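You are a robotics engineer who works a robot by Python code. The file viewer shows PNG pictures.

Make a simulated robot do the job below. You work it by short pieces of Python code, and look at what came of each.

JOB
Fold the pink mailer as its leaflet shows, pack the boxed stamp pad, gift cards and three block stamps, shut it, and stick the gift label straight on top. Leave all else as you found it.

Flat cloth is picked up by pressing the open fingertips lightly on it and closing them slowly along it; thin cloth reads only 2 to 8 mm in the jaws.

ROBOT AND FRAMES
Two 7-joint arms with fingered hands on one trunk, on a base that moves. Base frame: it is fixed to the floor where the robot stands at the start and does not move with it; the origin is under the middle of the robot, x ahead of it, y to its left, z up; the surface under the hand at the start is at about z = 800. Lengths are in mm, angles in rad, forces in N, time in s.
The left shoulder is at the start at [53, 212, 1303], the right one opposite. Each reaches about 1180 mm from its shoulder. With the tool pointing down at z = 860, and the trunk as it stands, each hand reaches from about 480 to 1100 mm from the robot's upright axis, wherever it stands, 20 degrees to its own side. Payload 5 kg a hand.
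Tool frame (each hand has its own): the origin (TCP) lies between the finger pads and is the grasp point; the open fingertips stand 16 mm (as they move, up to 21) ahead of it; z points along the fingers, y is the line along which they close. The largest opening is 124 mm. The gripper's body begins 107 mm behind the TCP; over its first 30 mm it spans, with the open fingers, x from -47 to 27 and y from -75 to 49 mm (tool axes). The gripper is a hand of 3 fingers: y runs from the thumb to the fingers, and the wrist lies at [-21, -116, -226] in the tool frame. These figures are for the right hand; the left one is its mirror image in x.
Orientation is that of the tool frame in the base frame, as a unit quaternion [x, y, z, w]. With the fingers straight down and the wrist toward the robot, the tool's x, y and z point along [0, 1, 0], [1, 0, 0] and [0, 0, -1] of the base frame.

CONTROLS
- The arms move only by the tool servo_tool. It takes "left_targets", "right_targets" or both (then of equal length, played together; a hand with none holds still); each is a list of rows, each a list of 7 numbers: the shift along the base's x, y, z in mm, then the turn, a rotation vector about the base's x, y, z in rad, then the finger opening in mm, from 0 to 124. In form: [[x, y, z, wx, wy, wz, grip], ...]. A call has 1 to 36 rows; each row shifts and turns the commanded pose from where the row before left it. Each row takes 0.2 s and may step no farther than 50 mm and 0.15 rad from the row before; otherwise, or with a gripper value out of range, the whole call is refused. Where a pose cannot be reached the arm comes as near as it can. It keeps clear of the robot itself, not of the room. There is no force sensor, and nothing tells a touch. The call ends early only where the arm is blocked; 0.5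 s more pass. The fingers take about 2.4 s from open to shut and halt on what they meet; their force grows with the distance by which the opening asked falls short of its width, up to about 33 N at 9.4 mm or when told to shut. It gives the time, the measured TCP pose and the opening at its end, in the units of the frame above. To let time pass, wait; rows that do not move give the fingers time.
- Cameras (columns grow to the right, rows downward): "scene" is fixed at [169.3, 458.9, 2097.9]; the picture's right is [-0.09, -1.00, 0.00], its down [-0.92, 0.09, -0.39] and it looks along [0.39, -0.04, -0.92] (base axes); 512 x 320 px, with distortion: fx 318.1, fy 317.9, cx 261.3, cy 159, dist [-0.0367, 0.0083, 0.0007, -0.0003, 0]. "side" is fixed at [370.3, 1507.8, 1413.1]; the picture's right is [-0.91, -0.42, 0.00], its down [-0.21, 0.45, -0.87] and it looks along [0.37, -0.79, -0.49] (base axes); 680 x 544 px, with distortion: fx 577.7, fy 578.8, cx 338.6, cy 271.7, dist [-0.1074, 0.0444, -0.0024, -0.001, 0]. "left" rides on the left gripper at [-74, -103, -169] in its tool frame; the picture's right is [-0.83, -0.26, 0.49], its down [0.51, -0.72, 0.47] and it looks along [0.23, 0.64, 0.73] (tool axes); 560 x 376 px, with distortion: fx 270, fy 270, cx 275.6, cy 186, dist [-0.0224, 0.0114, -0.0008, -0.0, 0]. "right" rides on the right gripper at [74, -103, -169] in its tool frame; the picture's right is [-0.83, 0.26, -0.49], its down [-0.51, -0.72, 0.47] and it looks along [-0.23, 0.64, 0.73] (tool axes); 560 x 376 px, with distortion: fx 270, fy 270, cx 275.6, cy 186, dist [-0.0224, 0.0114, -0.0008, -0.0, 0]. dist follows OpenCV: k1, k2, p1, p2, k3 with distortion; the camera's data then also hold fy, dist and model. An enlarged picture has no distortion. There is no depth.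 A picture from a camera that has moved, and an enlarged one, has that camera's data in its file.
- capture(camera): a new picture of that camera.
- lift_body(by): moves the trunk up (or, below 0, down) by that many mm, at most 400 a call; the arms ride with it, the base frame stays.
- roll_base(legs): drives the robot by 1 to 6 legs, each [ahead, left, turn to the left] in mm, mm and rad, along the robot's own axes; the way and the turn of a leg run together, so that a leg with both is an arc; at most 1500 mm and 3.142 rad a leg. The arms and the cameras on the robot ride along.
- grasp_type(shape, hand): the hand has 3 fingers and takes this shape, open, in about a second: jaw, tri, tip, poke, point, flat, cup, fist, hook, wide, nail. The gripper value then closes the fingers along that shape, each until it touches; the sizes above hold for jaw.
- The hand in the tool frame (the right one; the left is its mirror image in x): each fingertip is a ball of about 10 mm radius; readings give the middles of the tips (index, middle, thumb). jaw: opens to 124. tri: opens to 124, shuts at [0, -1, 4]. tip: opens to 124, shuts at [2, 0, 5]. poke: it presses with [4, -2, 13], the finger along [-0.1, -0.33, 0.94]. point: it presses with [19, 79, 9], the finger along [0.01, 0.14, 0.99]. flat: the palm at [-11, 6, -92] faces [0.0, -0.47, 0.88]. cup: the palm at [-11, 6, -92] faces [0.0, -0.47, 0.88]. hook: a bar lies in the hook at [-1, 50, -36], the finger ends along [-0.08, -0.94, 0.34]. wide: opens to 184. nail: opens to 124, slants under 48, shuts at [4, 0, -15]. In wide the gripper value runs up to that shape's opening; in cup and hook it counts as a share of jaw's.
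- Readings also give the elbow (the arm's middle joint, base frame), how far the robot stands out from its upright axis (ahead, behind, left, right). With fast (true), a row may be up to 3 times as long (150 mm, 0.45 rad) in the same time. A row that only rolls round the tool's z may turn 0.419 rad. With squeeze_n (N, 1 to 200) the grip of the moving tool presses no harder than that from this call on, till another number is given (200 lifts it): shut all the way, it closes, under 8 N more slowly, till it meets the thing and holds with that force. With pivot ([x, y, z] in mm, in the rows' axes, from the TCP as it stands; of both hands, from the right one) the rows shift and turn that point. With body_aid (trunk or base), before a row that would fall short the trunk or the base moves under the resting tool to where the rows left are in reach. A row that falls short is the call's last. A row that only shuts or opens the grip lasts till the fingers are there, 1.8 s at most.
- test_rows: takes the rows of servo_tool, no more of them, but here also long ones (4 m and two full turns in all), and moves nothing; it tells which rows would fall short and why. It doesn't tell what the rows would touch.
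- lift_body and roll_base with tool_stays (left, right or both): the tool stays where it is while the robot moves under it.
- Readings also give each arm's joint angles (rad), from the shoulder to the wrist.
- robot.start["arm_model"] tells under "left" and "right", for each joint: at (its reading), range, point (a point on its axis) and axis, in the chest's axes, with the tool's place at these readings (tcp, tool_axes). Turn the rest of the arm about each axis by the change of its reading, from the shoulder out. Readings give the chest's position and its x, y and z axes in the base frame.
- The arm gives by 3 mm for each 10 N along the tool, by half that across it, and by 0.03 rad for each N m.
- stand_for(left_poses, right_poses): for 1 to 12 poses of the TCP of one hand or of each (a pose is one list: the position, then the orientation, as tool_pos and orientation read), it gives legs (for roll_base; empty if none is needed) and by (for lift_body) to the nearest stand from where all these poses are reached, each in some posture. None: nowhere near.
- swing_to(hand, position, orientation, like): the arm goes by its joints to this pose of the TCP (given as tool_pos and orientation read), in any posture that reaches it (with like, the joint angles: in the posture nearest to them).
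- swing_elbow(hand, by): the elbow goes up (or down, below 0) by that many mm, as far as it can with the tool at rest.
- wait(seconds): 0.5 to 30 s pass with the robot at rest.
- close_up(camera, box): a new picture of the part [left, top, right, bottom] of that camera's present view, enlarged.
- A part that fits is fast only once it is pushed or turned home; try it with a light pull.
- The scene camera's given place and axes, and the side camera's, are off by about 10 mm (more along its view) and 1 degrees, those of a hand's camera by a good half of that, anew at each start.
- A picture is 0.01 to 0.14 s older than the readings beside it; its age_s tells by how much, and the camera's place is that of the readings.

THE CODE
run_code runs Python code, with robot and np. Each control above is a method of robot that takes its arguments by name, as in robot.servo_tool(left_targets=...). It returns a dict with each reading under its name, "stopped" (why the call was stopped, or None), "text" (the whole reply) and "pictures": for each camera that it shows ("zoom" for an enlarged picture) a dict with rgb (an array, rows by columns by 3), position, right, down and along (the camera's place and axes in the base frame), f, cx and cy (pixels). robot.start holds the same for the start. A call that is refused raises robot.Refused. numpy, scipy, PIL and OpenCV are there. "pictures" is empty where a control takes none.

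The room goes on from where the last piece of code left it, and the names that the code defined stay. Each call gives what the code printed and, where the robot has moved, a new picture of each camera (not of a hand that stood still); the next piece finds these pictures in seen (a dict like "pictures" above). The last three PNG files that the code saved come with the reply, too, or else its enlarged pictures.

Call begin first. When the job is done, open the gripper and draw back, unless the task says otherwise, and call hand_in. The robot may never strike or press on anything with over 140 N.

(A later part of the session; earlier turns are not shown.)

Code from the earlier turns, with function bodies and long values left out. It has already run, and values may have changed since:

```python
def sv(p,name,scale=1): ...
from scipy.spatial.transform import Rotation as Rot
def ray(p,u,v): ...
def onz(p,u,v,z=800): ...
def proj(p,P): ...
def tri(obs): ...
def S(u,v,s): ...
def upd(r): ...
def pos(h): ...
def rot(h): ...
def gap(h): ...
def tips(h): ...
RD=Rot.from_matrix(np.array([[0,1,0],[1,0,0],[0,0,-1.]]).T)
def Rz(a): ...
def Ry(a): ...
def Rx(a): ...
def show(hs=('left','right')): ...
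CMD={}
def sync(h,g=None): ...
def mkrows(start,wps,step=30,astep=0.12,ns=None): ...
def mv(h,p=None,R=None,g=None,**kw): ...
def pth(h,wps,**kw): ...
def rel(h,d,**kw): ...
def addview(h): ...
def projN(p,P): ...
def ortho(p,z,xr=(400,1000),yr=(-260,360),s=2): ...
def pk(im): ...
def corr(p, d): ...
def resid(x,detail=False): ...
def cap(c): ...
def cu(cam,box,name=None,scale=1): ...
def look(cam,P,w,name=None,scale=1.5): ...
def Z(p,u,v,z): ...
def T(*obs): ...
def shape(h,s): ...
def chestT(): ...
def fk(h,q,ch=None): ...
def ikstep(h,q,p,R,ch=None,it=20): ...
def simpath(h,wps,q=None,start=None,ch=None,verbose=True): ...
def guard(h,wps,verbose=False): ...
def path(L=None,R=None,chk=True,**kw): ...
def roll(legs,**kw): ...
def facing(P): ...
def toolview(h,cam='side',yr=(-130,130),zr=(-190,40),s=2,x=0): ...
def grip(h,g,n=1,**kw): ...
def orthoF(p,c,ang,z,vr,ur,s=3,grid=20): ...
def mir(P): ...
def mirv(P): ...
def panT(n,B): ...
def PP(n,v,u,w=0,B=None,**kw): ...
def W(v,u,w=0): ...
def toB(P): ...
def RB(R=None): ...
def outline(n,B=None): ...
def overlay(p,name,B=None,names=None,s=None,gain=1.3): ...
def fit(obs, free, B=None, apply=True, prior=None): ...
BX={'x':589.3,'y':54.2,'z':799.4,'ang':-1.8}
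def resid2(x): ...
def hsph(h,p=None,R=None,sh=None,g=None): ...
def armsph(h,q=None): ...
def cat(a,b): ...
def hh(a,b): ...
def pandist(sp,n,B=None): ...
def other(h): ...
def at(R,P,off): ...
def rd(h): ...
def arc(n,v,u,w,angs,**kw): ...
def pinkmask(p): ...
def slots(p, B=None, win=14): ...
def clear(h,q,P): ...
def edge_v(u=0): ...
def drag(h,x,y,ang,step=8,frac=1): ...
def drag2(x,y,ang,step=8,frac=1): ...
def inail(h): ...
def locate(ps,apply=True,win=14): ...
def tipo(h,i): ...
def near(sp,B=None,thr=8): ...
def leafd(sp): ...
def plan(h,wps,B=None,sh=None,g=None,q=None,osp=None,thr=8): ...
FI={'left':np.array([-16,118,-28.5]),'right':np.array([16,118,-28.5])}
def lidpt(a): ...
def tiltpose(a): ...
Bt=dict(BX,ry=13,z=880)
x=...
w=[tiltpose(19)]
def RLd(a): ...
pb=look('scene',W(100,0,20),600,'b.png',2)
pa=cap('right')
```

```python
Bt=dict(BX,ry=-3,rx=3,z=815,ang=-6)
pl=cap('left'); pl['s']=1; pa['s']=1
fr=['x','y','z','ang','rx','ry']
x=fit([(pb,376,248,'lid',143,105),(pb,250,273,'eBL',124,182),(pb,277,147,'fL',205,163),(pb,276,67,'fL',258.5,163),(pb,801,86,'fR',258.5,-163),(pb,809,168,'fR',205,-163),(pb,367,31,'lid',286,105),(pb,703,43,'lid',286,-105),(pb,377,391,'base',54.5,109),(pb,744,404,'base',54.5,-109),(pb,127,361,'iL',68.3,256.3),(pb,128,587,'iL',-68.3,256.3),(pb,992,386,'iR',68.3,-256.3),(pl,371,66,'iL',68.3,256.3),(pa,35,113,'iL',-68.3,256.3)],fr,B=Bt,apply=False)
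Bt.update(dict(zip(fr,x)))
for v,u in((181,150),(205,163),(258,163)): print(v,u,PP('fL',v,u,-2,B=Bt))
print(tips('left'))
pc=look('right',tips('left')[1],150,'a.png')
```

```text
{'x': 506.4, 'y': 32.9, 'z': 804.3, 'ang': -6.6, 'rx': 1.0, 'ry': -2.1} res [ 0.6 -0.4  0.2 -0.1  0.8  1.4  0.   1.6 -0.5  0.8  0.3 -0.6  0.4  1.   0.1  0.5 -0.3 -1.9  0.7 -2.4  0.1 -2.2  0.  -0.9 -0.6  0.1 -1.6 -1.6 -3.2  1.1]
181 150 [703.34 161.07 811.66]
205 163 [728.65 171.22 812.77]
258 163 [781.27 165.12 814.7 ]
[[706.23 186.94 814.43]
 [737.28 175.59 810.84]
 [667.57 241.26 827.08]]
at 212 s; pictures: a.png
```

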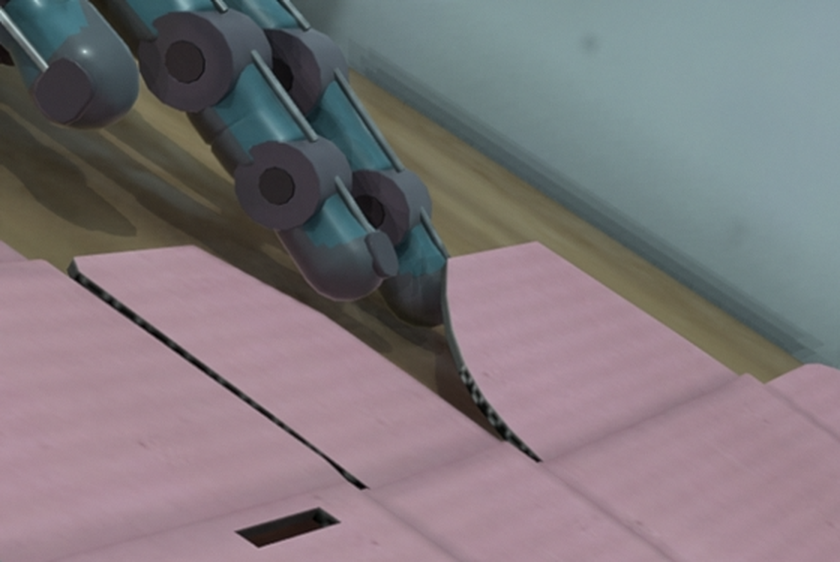

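```python
BX.update(x=506.4,y=32.9,ang=-6.6)
mv('right',CMD['right'][0]+[10,0,45],RB(Ry(-19)*RD))
shape('right','poke'); PK={'right':np.array([3,7.8,5.9]),'left':np.array([-2.7,7.8,5.9])}; PK['right']=tipo('right',0)
RP=RB(Rz(6)*Ry(-19)*RD)
w=[(at(RP,W(-25,45,70),PK['right']),RP),(at(RP,W(-25,45,24),PK['right']),RP)]
plan('right',w); pth('right',w)
path(L=[(CMD['left'][0]+[0,-6,0.5],None)],R=[(at(RP,W(-25,45,4),PK['right']),RP)],step=4); rd('right'); print(tips('right')[0])
pc=look('right',tips('left')[1],200,'a.png'); pb=look('scene',W(100,0,20),600,'b.png',2); locate([pb])
```

```text
right poke 0.1 [[3.4, 3.6, 5.7], [-13.3, -2.9, -53.6], [18.9, -1.1, -43.1]]
0 [481.  77. 876.] q [ 2.2 -0.1 -1.2  0.4]     {}
1 [481.  77. 830.] q [ 2.2 -0.1 -1.1  0.5]     {}
  err left [-3.1  -2.14 -0.05] [ 0. -0.  0.]
  err right [1.86 1.37 5.48] [ 0.01 -0.01 -0.  ]
[481.4  77.1 810.2] [483.3  78.5 815.7] [0.009, -0.005, -0.002] [[4.1, 0.6, 3.3], [-12.0, -4.6, -56.5], [7.6, -4.9, -49.7]] 0.1
[485.01  82.61 812.82]
box [508.26  29.98  -8.4 ] n 4 res [-0.1 -0.3 -0.  -0.1  0.2  0.2 -0.1  0.2]
at 220 s; pictures: scene, right, left, side, a.png, b.png
```

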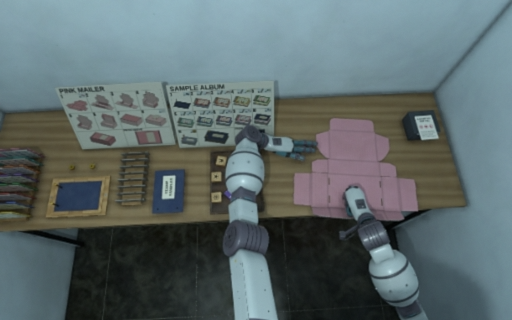

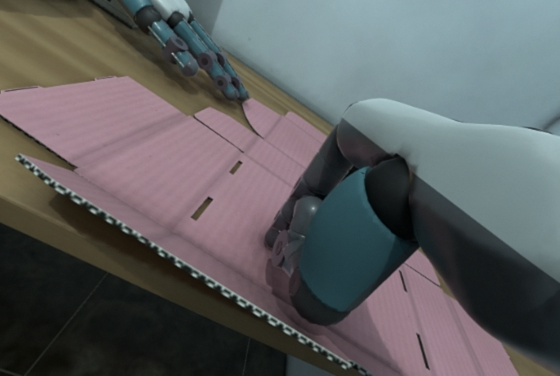

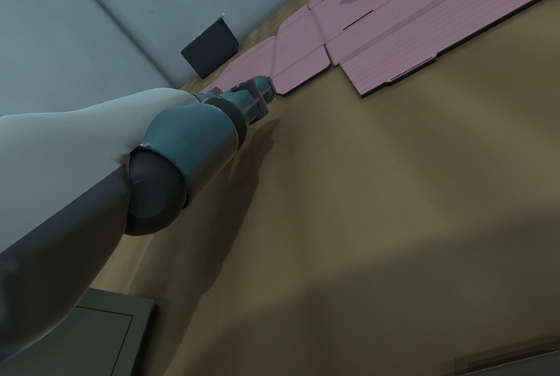

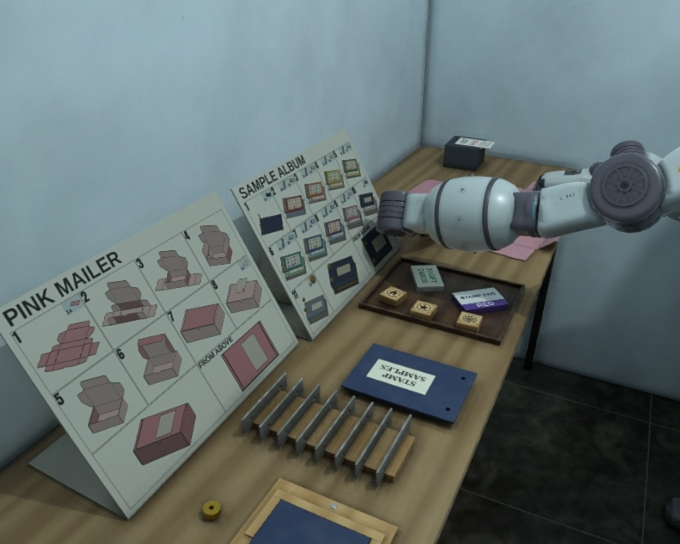

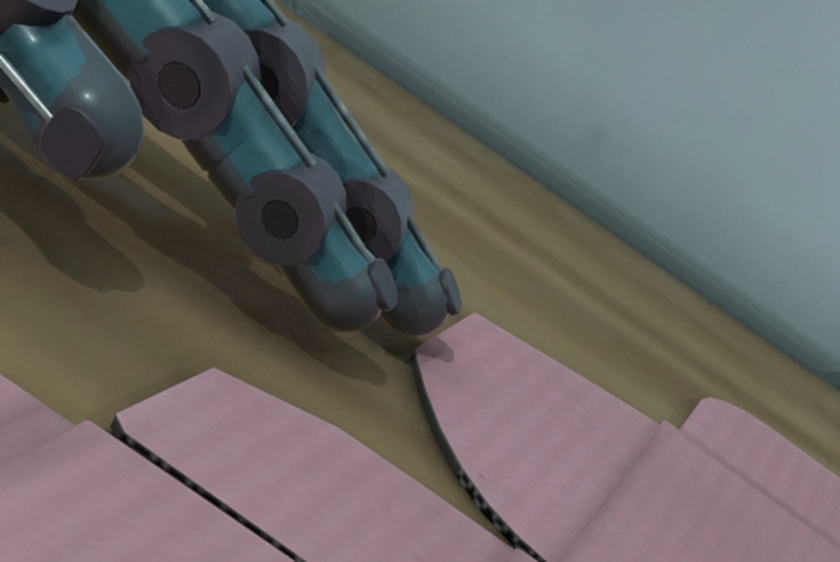

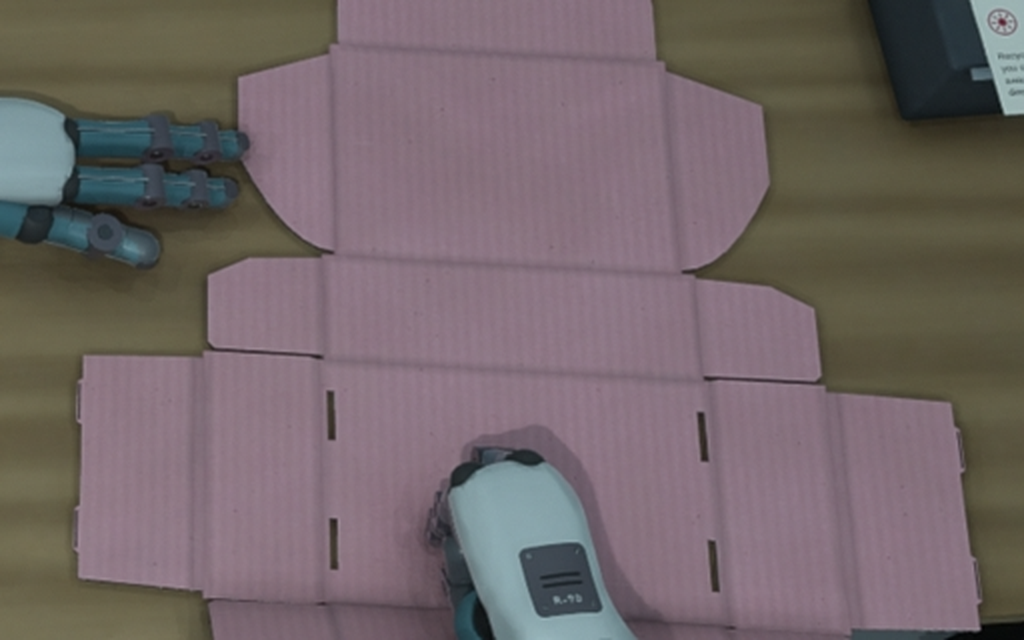

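```python
path(L=[(CMD['left'][0]+[-30,10,90],None)],R=[(CMD['right'][0]+[0,0,90],None)])
mv('left',[560,300,900],RB(Rz(-10)*RD)); mv('right',[530,-150,890],RD)
shape('left','nail'); shape('right','nail'); grip('left',36); grip('right',36)
def pullto(x,ang):
    RL=Rz(-10)*Ry(4)*RD; RR=Ry(4)*RD
    wl=[(at(RL,W(82,222,40),inail('left')),RL),(at(RL,W(82,222,-2.6),inail('left')),RL)]
    wr=[(at(RR,W(82,-215,40),inail('right')),RR),(at(RR,W(82,-215,-2.4),inail('right')),RR)]
    path(L=wl,R=wr)
    BX.update(x=x,ang=ang,y=BX['y']+0)
    path(L=[(at(RL,W(69,222,-2.6),inail('left')),RL)],R=[(at(RR,W(69,-215,-2.4),inail('right')),RR)],step=6)
    path(L=[(CMD['left'][0]+[5,0,0],None),(CMD['left'][0]+[5,0,60],None)],R=[(CMD['right'][0]+[5,0,0],None),(CMD['right'][0]+[5,0,60],None)])
pullto(457,-1.8)
pc=look('scene',W(0,0,0),600); locate([pc],win=25); locate([pc]);  overlay(pc,'a.png'); print(edge_v(-100),edge_v(100))
```

```text
err left [-3.6  -2.24 -0.95] [ 0.01 -0.    0.  ]
  err right [2.06 1.97 0.78] [ 0.01  0.   -0.  ]
  err left [-4.3 -1.9 -0.9] [ 0. -0.  0.]
left nail 113.2 [[0.0, 72.3, 3.6], [12.9, -2.3, -55.1], [-9.9, -65.3, 5.1]]
right nail 119.7 [[-0.2, 69.2, 3.6], [-12.0, -4.6, -56.5], [1.5, -69.4, 3.9]]
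  err left [-1.41 -3.12 -0.48] [ 0.  0. -0.]
  err left [-1.54 -2.4   1.02] [ 0.  0. -0.]
  err left [-2.04  0.1  -4.28] [ 0.  0. -0.]
box [455.83  28.45  -1.48] n 4 res [ 0.1 -0.2 -0.1 -0.2  0.1  0.3 -0.1  0.1]
box [455.83  28.45  -1.48] n 4 res [ 0.1 -0.1 -0.1 -0.1  0.1  0.1 -0.1  0.1]
-34.964255106020744 -33.92467585663968
at 239 s; pictures: scene, right, left, side, a.png
```

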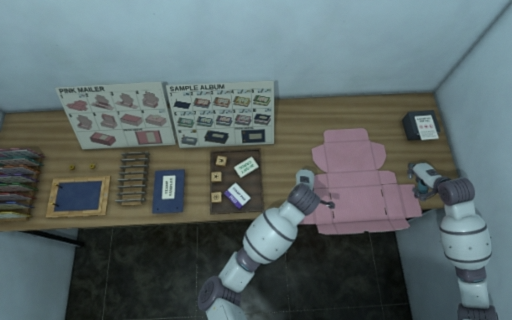

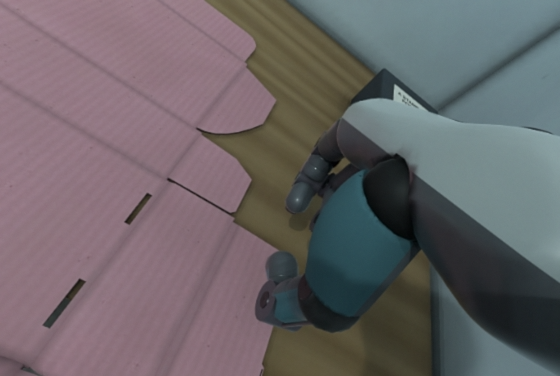

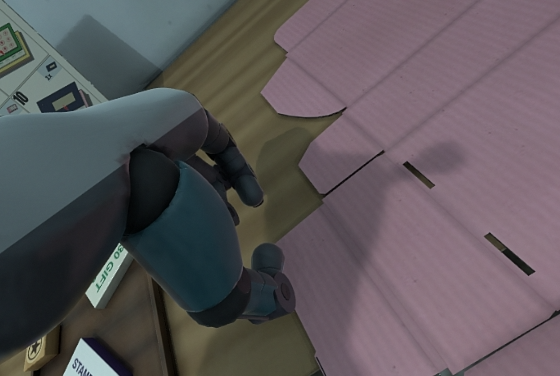

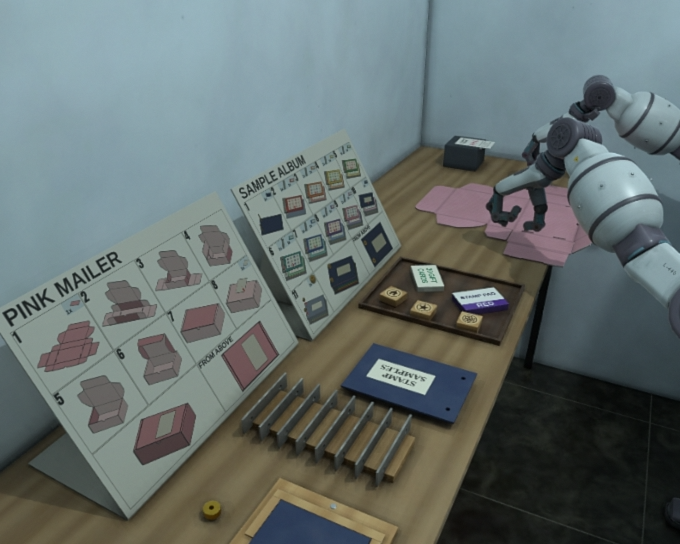

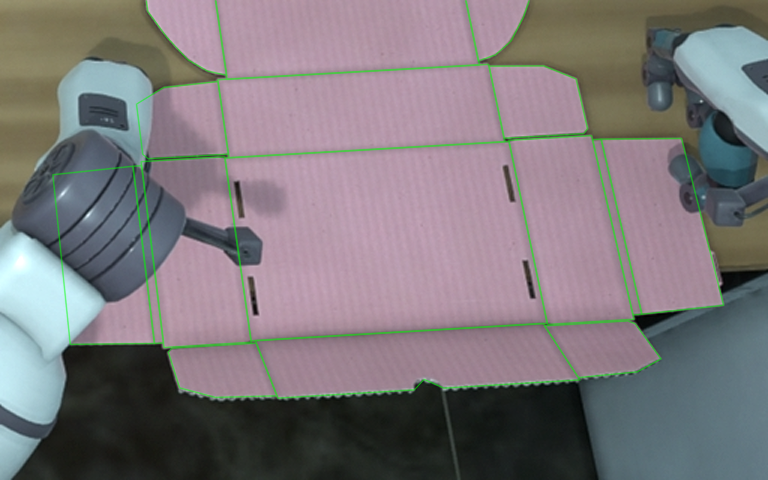

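```python
sync('left')
mv('left',CMD['left'][0]+[0,40,60]); sync('left')
shape('left','flat')
def RLd(a): return RB(Ry(-a*0.4)*Rz(-90)*Ry(-17)*RD)
w=[(at(RLd(0),W(196,215,120),FI['left']),RLd(0)),(at(RLd(0),W(196,205,17),FI['left']),RLd(0))]
plan('left',w); pth('left',w); print(pos('left')-CMD['left'][0]); sync('left'); print(tips('left'))
mv('right',W(-24,30,90),RB(RD)); shape('right','jaw'); grip('right',50)
RJ=RB(Ry(1.5)*RD)
mv('right',W(-24,40,24),RJ); mv('right',W(-24,40,14.5),RJ,step=4); rd('right')
GR0=(CMD['right'][0].copy(),CMD['right'][1])
def rock(a):
    ax=Rz(-1.8).apply([0,1,0]); Rr=Rot.from_rotvec(-ax*np.radians(a)); c=W(edge_v(40),40,-2)
    return (c+Rr.apply(GR0[0]-c),Rr*GR0[1])
w=[rock(a) for a in(7,14,21.5)]; plan('right',w,thr=-99)
pth('right',w,astep=0.04); rd('right')
pa=cap('left'); sv(pa,'a.png',1.6); pb=look('scene',W(100,0,20),600,'b.png',2)
```

```text
left flat 119.2 [[-14.6, 113.5, -25.0], [15.5, 128.7, -20.5], [-58.9, 66.4, -57.2]]
0 [676. 342. 860.] q [ 1.   1.6 -1.4 -1.4]     {}
1 [676. 332. 757.] q [ 0.7  1.6 -1.4 -1.6]   leaf (48, 'wrist')  {'table': (7.5, 'mid2')}
  err left [0.16 0.11 3.15] [ 0.01 -0.    0.  ]
[0.16 0.11 3.15]
[[657.2  227.26 823.  ]
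 [688.6  213.31 820.93]
 [623.72 283.79 835.47]]
right jaw 117.5 [[7.1, 71.1, 3.8], [-15.8, 64.9, 5.5], [1.2, -70.7, 3.3]]
  err right [2.13 3.54 1.  ] [ 0. -0. -0.]
  err right [1.53 1.94 3.7 ] [ 0.   -0.01 -0.  ]
[432.9  69.1 816.5] [434.4  71.  820.2] [0.004, -0.011, -0.003] [[8.9, 33.9, 5.0], [-15.1, 35.5, 4.8], [0.4, -35.0, 2.2]] 50.7
0 [431.  69. 818.] q [ 2.2  0.  -1.4  0.5]     {}
1 [429.  69. 818.] q [ 2.2 -0.1 -1.3  0.5]     {}
2 [426.  69. 819.] q [ 2.2 -0.2 -1.1  0.6]     {}
  err right [0.39 2.23 2.4 ] [ 0.01  0.01 -0.  ]
[426.1  69.3 819.1] [426.5  71.5 821.5] [0.008, 0.007, -0.001] [[8.9, 33.9, 5.0], [-15.1, 35.5, 4.8], [-0.3, -37.6, 3.3]] 51.6
at 255 s; pictures: scene, right, left, side, a.png, b.png
```

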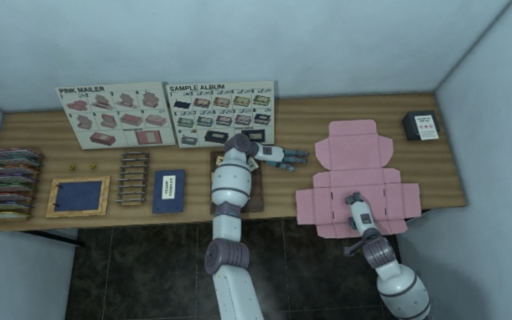

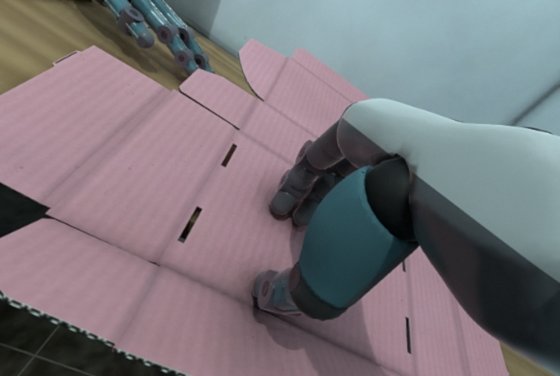

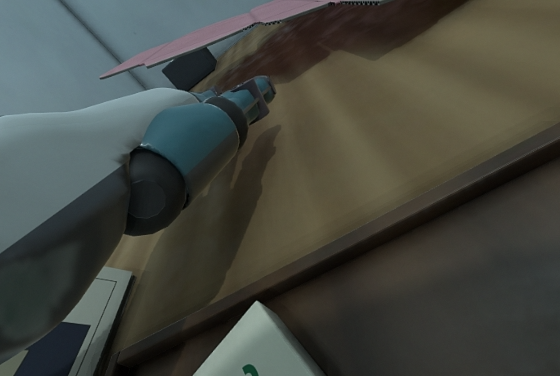

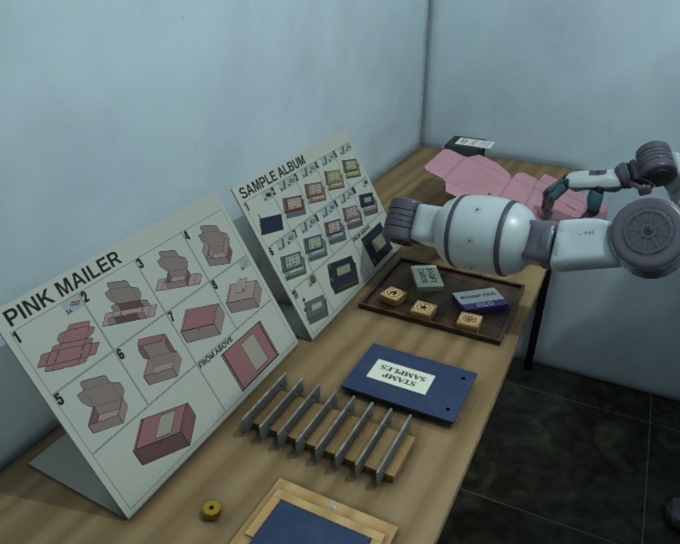

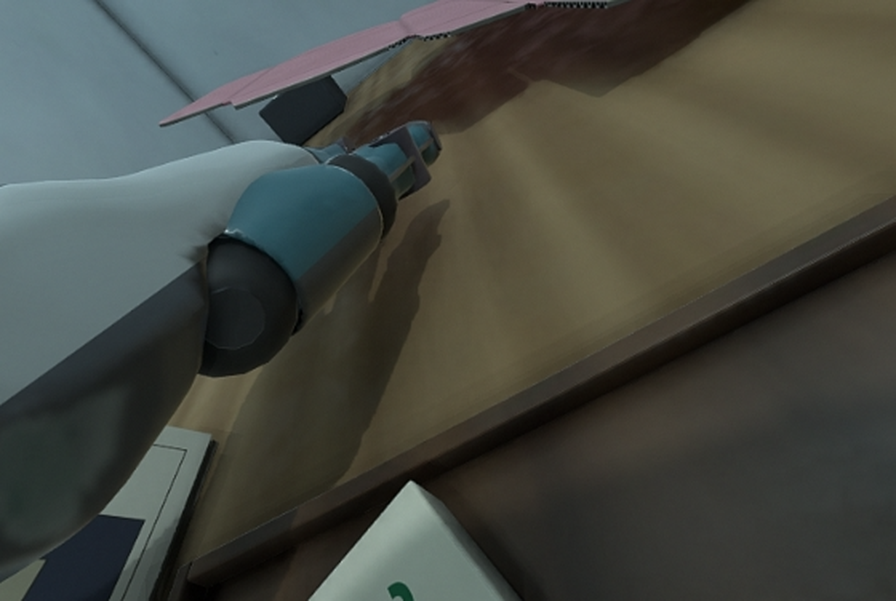

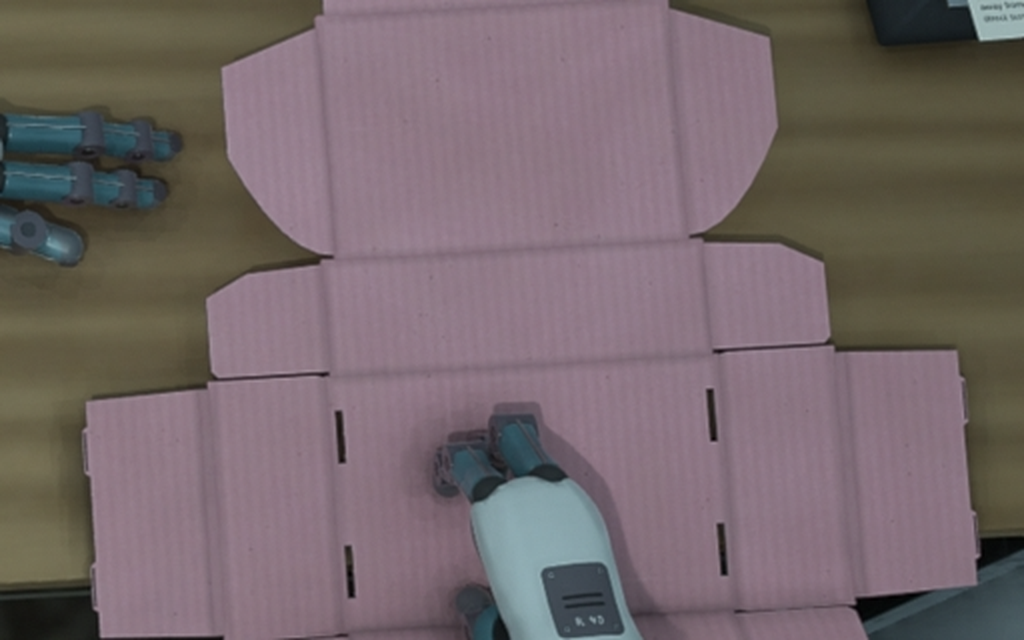

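```python
FI['left']=tipo('left',0)
def RLd(a): return RB(Ry(-a*0.4)*Rz(-90)*Ry(-23)*RD)
def lidpt(a,u,v=196,w=-13,lidf=0): return PP('lid',v,u,w,B=dict(BX,B=a,lid=lidf))
w=[(at(RLd(0),W(194,195,28),FI['left']),RLd(0)),(at(RLd(0),W(194,112,28),FI['left']),RLd(0))]
plan('left',w,B=dict(BX,ry=-20,z=814,B=-8)); pth('left',w,step=10); print(tips('left'))
path(L=[(at(RLd(10),lidpt(20,112),FI['left']),RLd(10)),(at(RLd(22),lidpt(24,112),FI['left']),RLd(22))],R=[rock(10),rock(-1)],astep=0.04)
mv('right',CMD['right'][0]+[0,0,-3.5]); rd('right')
pb=look('scene',W(100,0,20),600,'b.png',2); locate([pb])
```

```text
0 [674. 316. 756.] q [ 0.7  1.6 -1.4 -1.7]  table 52 leaf (40, 'wrist')  {}
1 [671. 233. 756.] q [ 0.7  1.6 -1.3 -1.6]  table 52 leaf (39, 'wrist')  {}
[[653.59 135.47 828.57]
 [684.88 121.14 828.16]
 [620.54 193.31 834.48]]
  err left [ 1.75 -0.4  -2.95] [ 0.   -0.01 -0.  ]
  err right [0.95 1.25 5.98] [ 0.01 -0.01  0.  ]
  err right [1.35 1.05 7.28] [ 0.01 -0.01  0.  ]
[433.2  69.  812.8] [434.5  70.1 820.1] [0.006, -0.014, 0.003] [[7.4, 34.0, 4.0], [-15.0, 35.6, 3.7], [0.0, -35.6, 2.6]] 51.5
box [455.81  28.18  -1.56] n 3 res [ 0.  -0.2  0.  -0.1 -0.   0.3]
at 262 s; pictures: scene, right, left, side, b.png
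```

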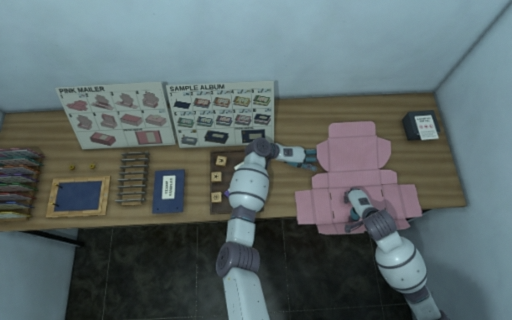

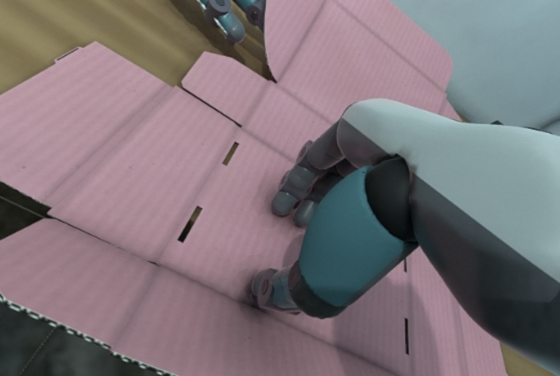

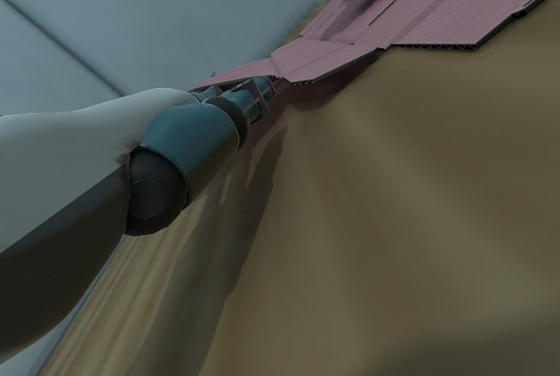

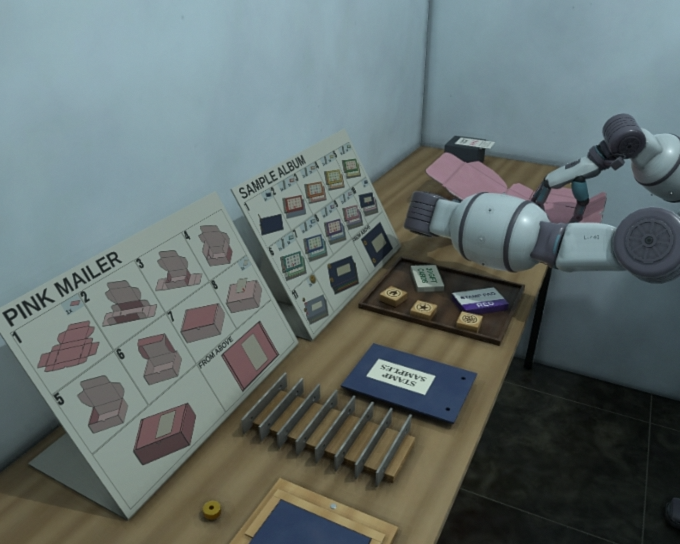

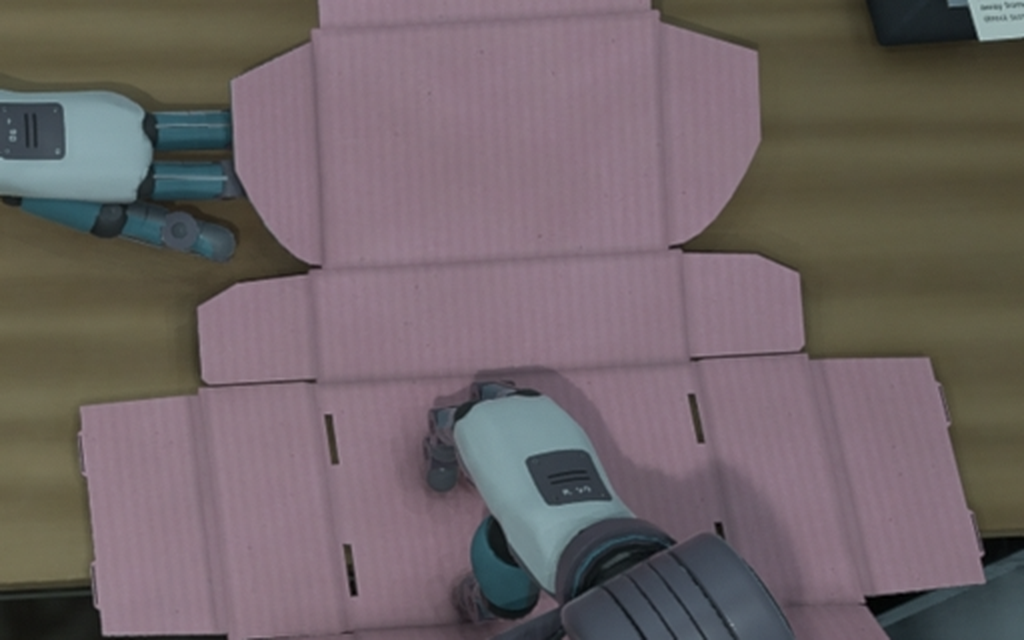

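```python
angs=[35,50,65,80,92]
def wl_(a): return (at(RLd(a),lidpt(a,np.interp(a,[24,55],[112,122])),FI['left']),RLd(a))
w=[wl_(a) for a in angs]
plan('left',w,B=[dict(BX,B=a-6,lid=12,fL=12) for a in angs])
pth('left',w,step=10,astep=0.05); rd('right')
pb=look('scene',W(60,0,60),600,'b.png',2); locate([pb]); pa=cap('right'); sv(pa,'a.png',1.6); pc=cap('left')
```

```text
0 [677. 236. 793.] q [ 1.   1.6 -1.2 -1.6]     {'lid': (7.1, 'index2'), 'fL': (2.0, 'index1')}
1 [665. 241. 823.] q [ 1.2  1.5 -1.2 -1.6]     {'fL': (3.2, 'index1')}
2 [646. 243. 848.] q [ 1.3  1.5 -1.1 -1.6]     {'fL': (3.8, 'index1')}
3 [623. 244. 866.] q [ 1.5  1.5 -1.1 -1.6]     {'fL': (4.2, 'index1')}
4 [602. 244. 875.] q [ 1.6  1.5 -1.  -1.6]     {'fL': (4.5, 'index1')}
[433.2  69.  812.8] [433.9  71.  819.9] [0.006, -0.014, 0.003] [[7.6, 34.2, 4.8], [-15.2, 35.4, 4.8], [0.0, -35.6, 2.6]] 50.7
box [456.24  28.19  -1.48] n 3 res [-0.1 -0.   0.1 -0.2 -0.   0.2]
at 266 s; pictures: scene, left, side, b.png, a.png
```

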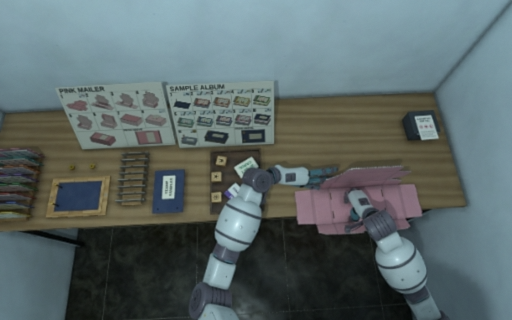

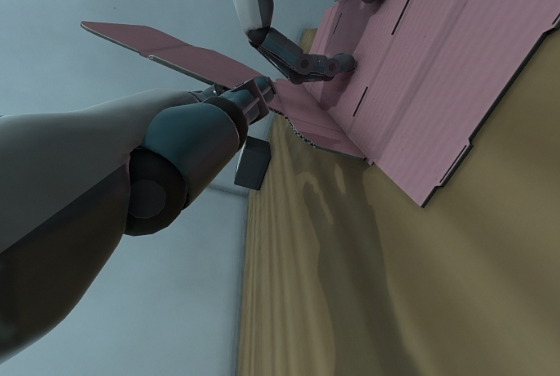

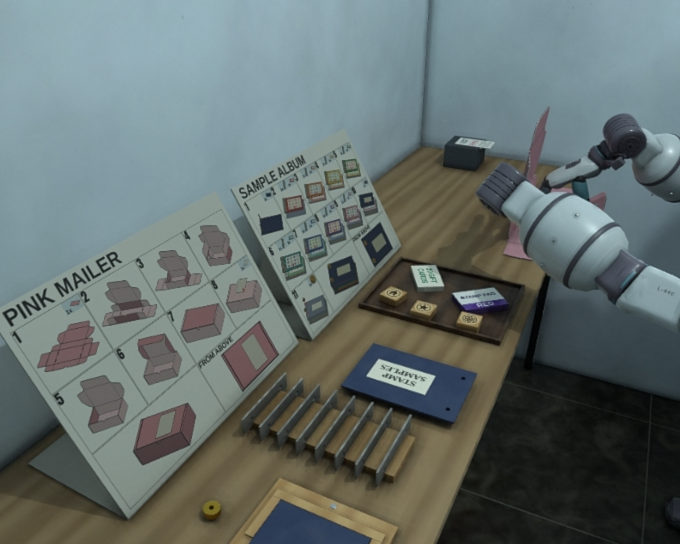

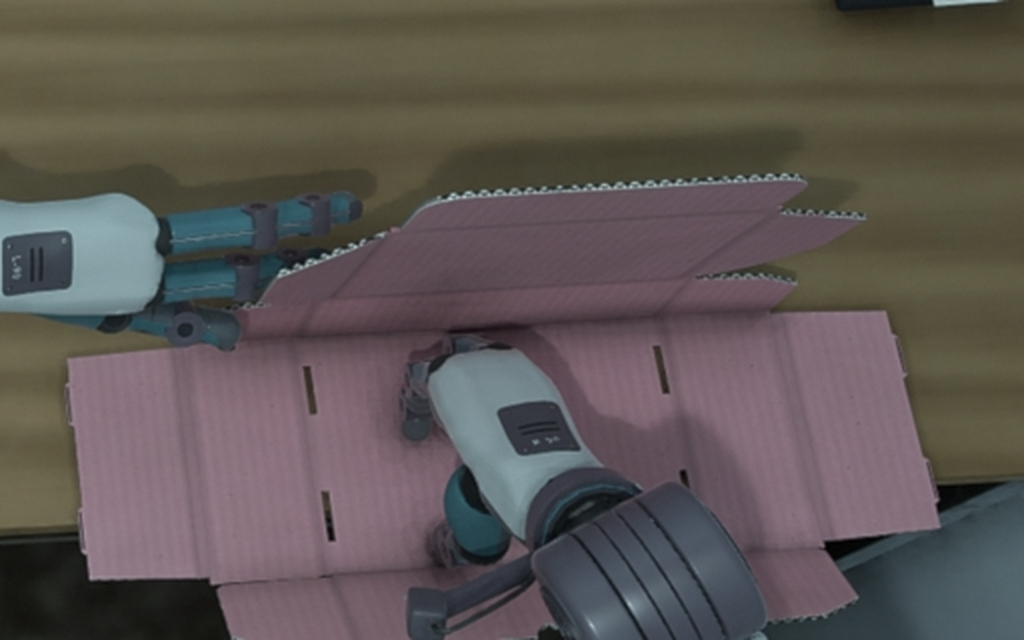

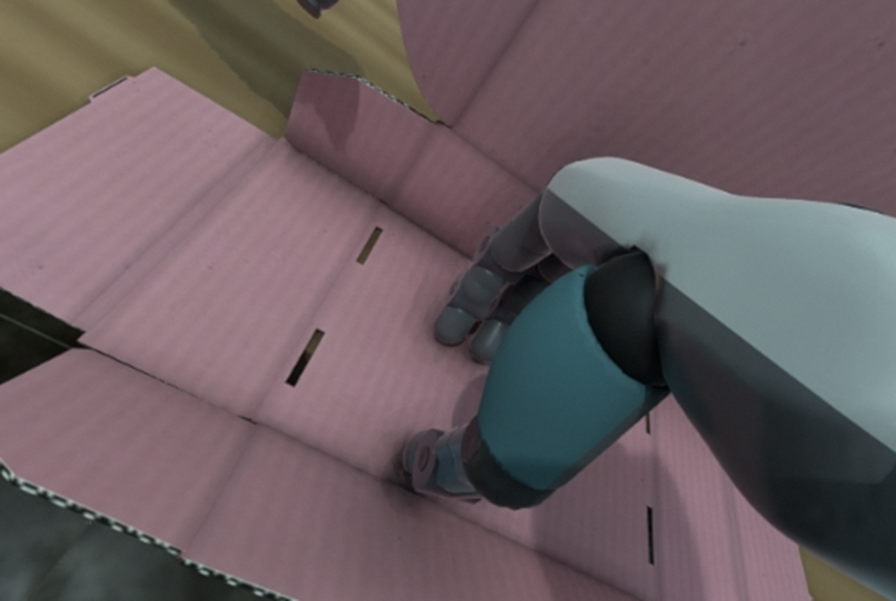

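```python
pa['s']=1.6
BX.update(B=85,lid=12,fL=10,tuck=0)
fit([(pb,796,284,'eBR',124,-182),(pb,866,219,'fR',258.5,-163),(pb,780,210,'lid',286,-105),(pb,400,229,'lid',286,105),(pb,278,275,'fL',258.5,163),(pa,303,72,'eBL',124,182),(pa,358,78,'eBL',137,158),(pb,700,278,'lid',143,-105)],['B','lid','fL'])
pth('left',[wl_(80),wl_(65),wl_(50),wl_(42)],step=10,astep=0.05)
pb=look('scene',W(100,0,60),600); pa=cap('right'); BX.update(B=58,lid=0,fL=0); overlay(pb,'b.png',s=2); overlay(pa,'a.png',s=1.6);
```

```text
{'B': 91.6, 'lid': 0.6, 'fL': 12.9} res [  1.7   0.9   0.6  -0.3   1.3  -0.7  -5.7   1.2  -0.7   0.3   1.1  -3.6  -1.4  -2.5 -10.5   3.6]
at 269 s; pictures: scene, left, side, b.png, a.png
```

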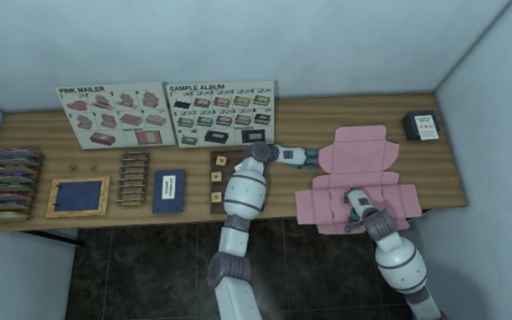

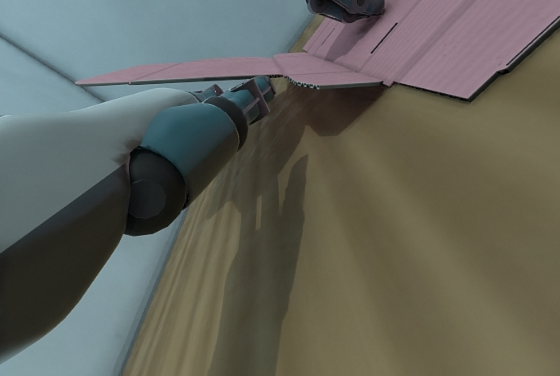

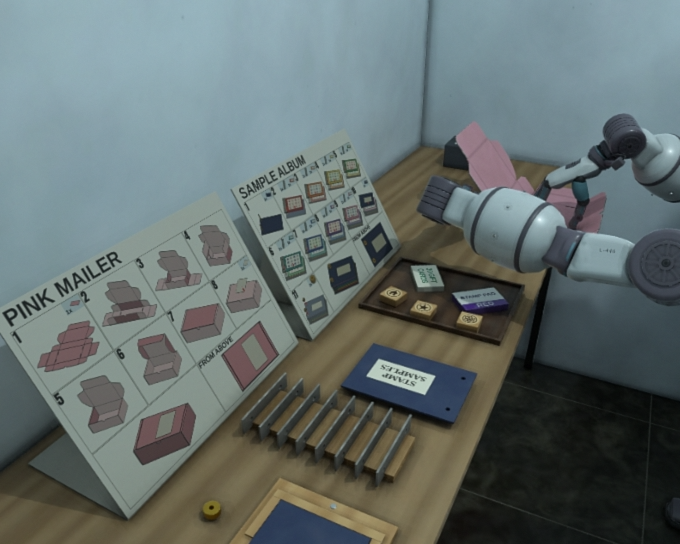

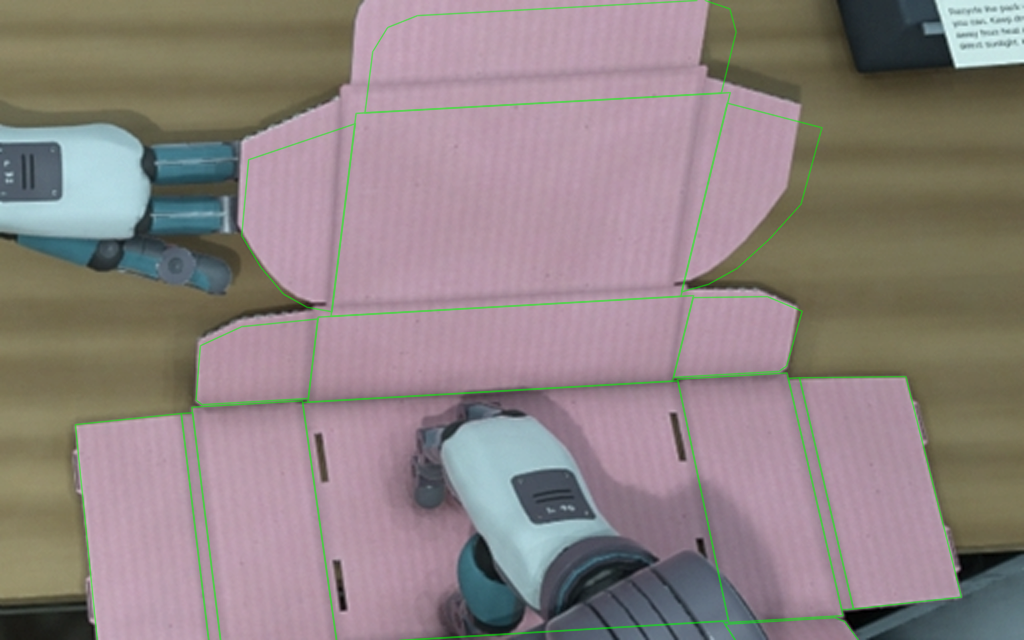

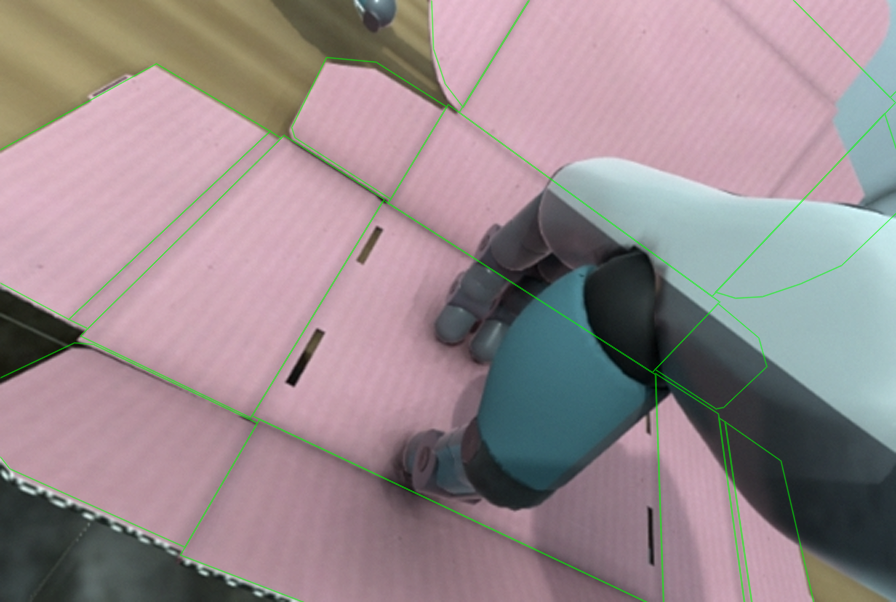

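```python
obs=[(pb,707,66,'lid',286,-105),(pb,342,86,'lid',286,105),(pb,801,104,'fR',258.5,-163),(pb,787,187,'fR',205,-163),(pb,799,306,'eBR',124,-182),(pb,199,339,'eBL',124,182),(pb,686,287,'B',141,-112.7),(pa,327,62,'eBL',124,182),(pa,376,66,'eBL',137,158),(pa,833,103,'lid',286,-105)]
fit(obs[:-1],['B','lid','fR'])
print(near(hsph('left'),thr=30))
robot.wait(seconds=10)
pb2=look('scene',W(100,0,60),600); overlay(pb2,'b.png',s=2);
```

```text
{'B': 50.5, 'lid': -1.7, 'fR': 0.0} res [ 0.6 -0.4 -0.1 -0.3  0.2 -0.1  0.  -0.1 -1.1 -0.9 -0.7 -0.1  1.1 -0.   0.8 -1.8  0.6 -1. ]
{'eBL': (20.9, 'thumb2'), 'lid': (22.7, 'index2'), 'fL': (9.5, 'index0')}
at 279 s; pictures: scene, side, b.png
```

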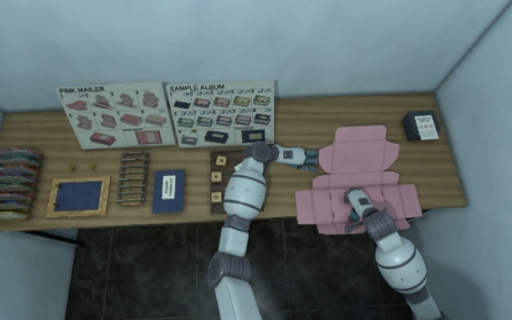

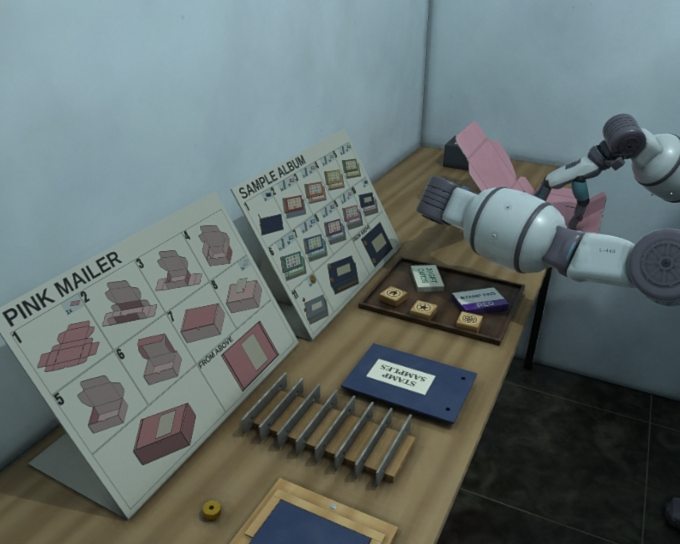

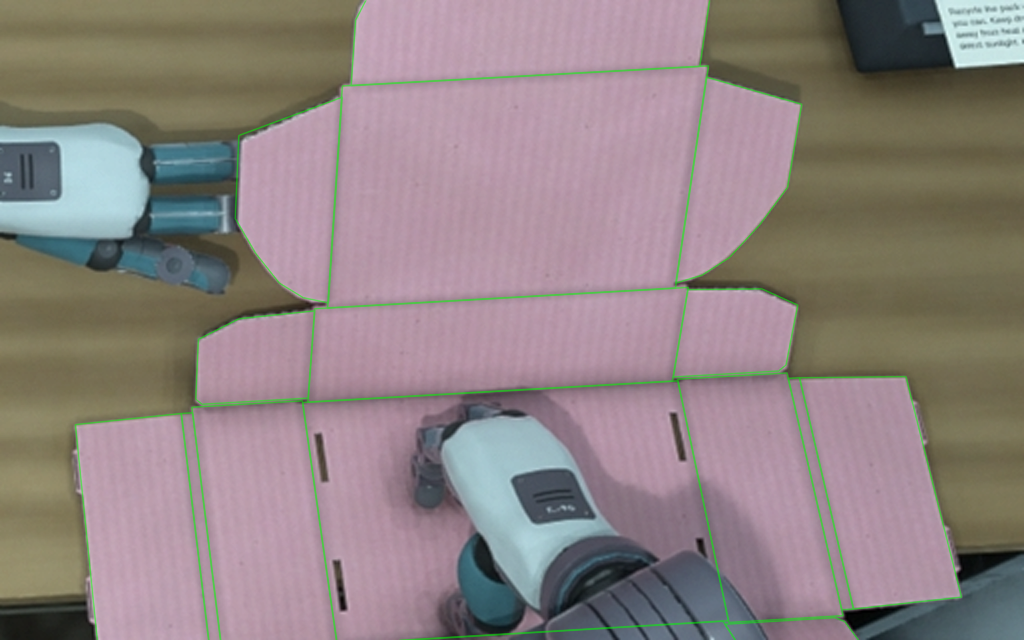

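```python
mv('left',CMD['left'][0]+[10,85,15])
mv('right',W(-24,40,30),RB(RD)); mv('right',W(-24,3,30),RB(RD)); sync('right')
mv('right',W(-10,3,22),RB(Ry(-6)*RD)); grip('right',50); print(toB(tips('right')))
Rq=RB(Ry(0)*RD)
mv('right',W(20,3,22),Rq); print(toB(tips('right')),near(hsph('right')))
mv('right',CMD['right'][0]+[70,5,0],step=6); print(toB(tips('right')))
mv('right',CMD['right'][0]+[-15,0,10])
BX['x']+=58
pb=look('scene',W(100,0,60),600); locate([pb,cap('right')],win=25); locate([pb]); overlay(pb,'b.png',s=2);
```

```text
[[ 25.98  12.26  21.13]
 [ 25.11 -12.23  21.25]
 [-44.38   3.54  16.99]]
  err right [ 3.09 -0.08 -1.8 ] [-0.01 -0.   -0.  ]
[[ 57.94  11.73  14.59]
 [ 57.04 -12.77  14.86]
 [-12.5    3.12  17.55]] {'base': (6.1, 'index2'), 'B': (6.9, 'mid1')}
[[126.71  17.29  17.8 ]
 [126.31  -6.39  19.76]
 [ 55.66   9.48  20.15]]
box [502.85  25.73   1.3 ] n 4 res [-0.  -0.1 -2.9 -0.1  0.7  0.1  0.1  0.1]
box [503.66  25.88   1.27] n 2 res [ 1.   0.  -2.3 -0. ]
at 290 s; pictures: scene, right, left, side, b.png
```

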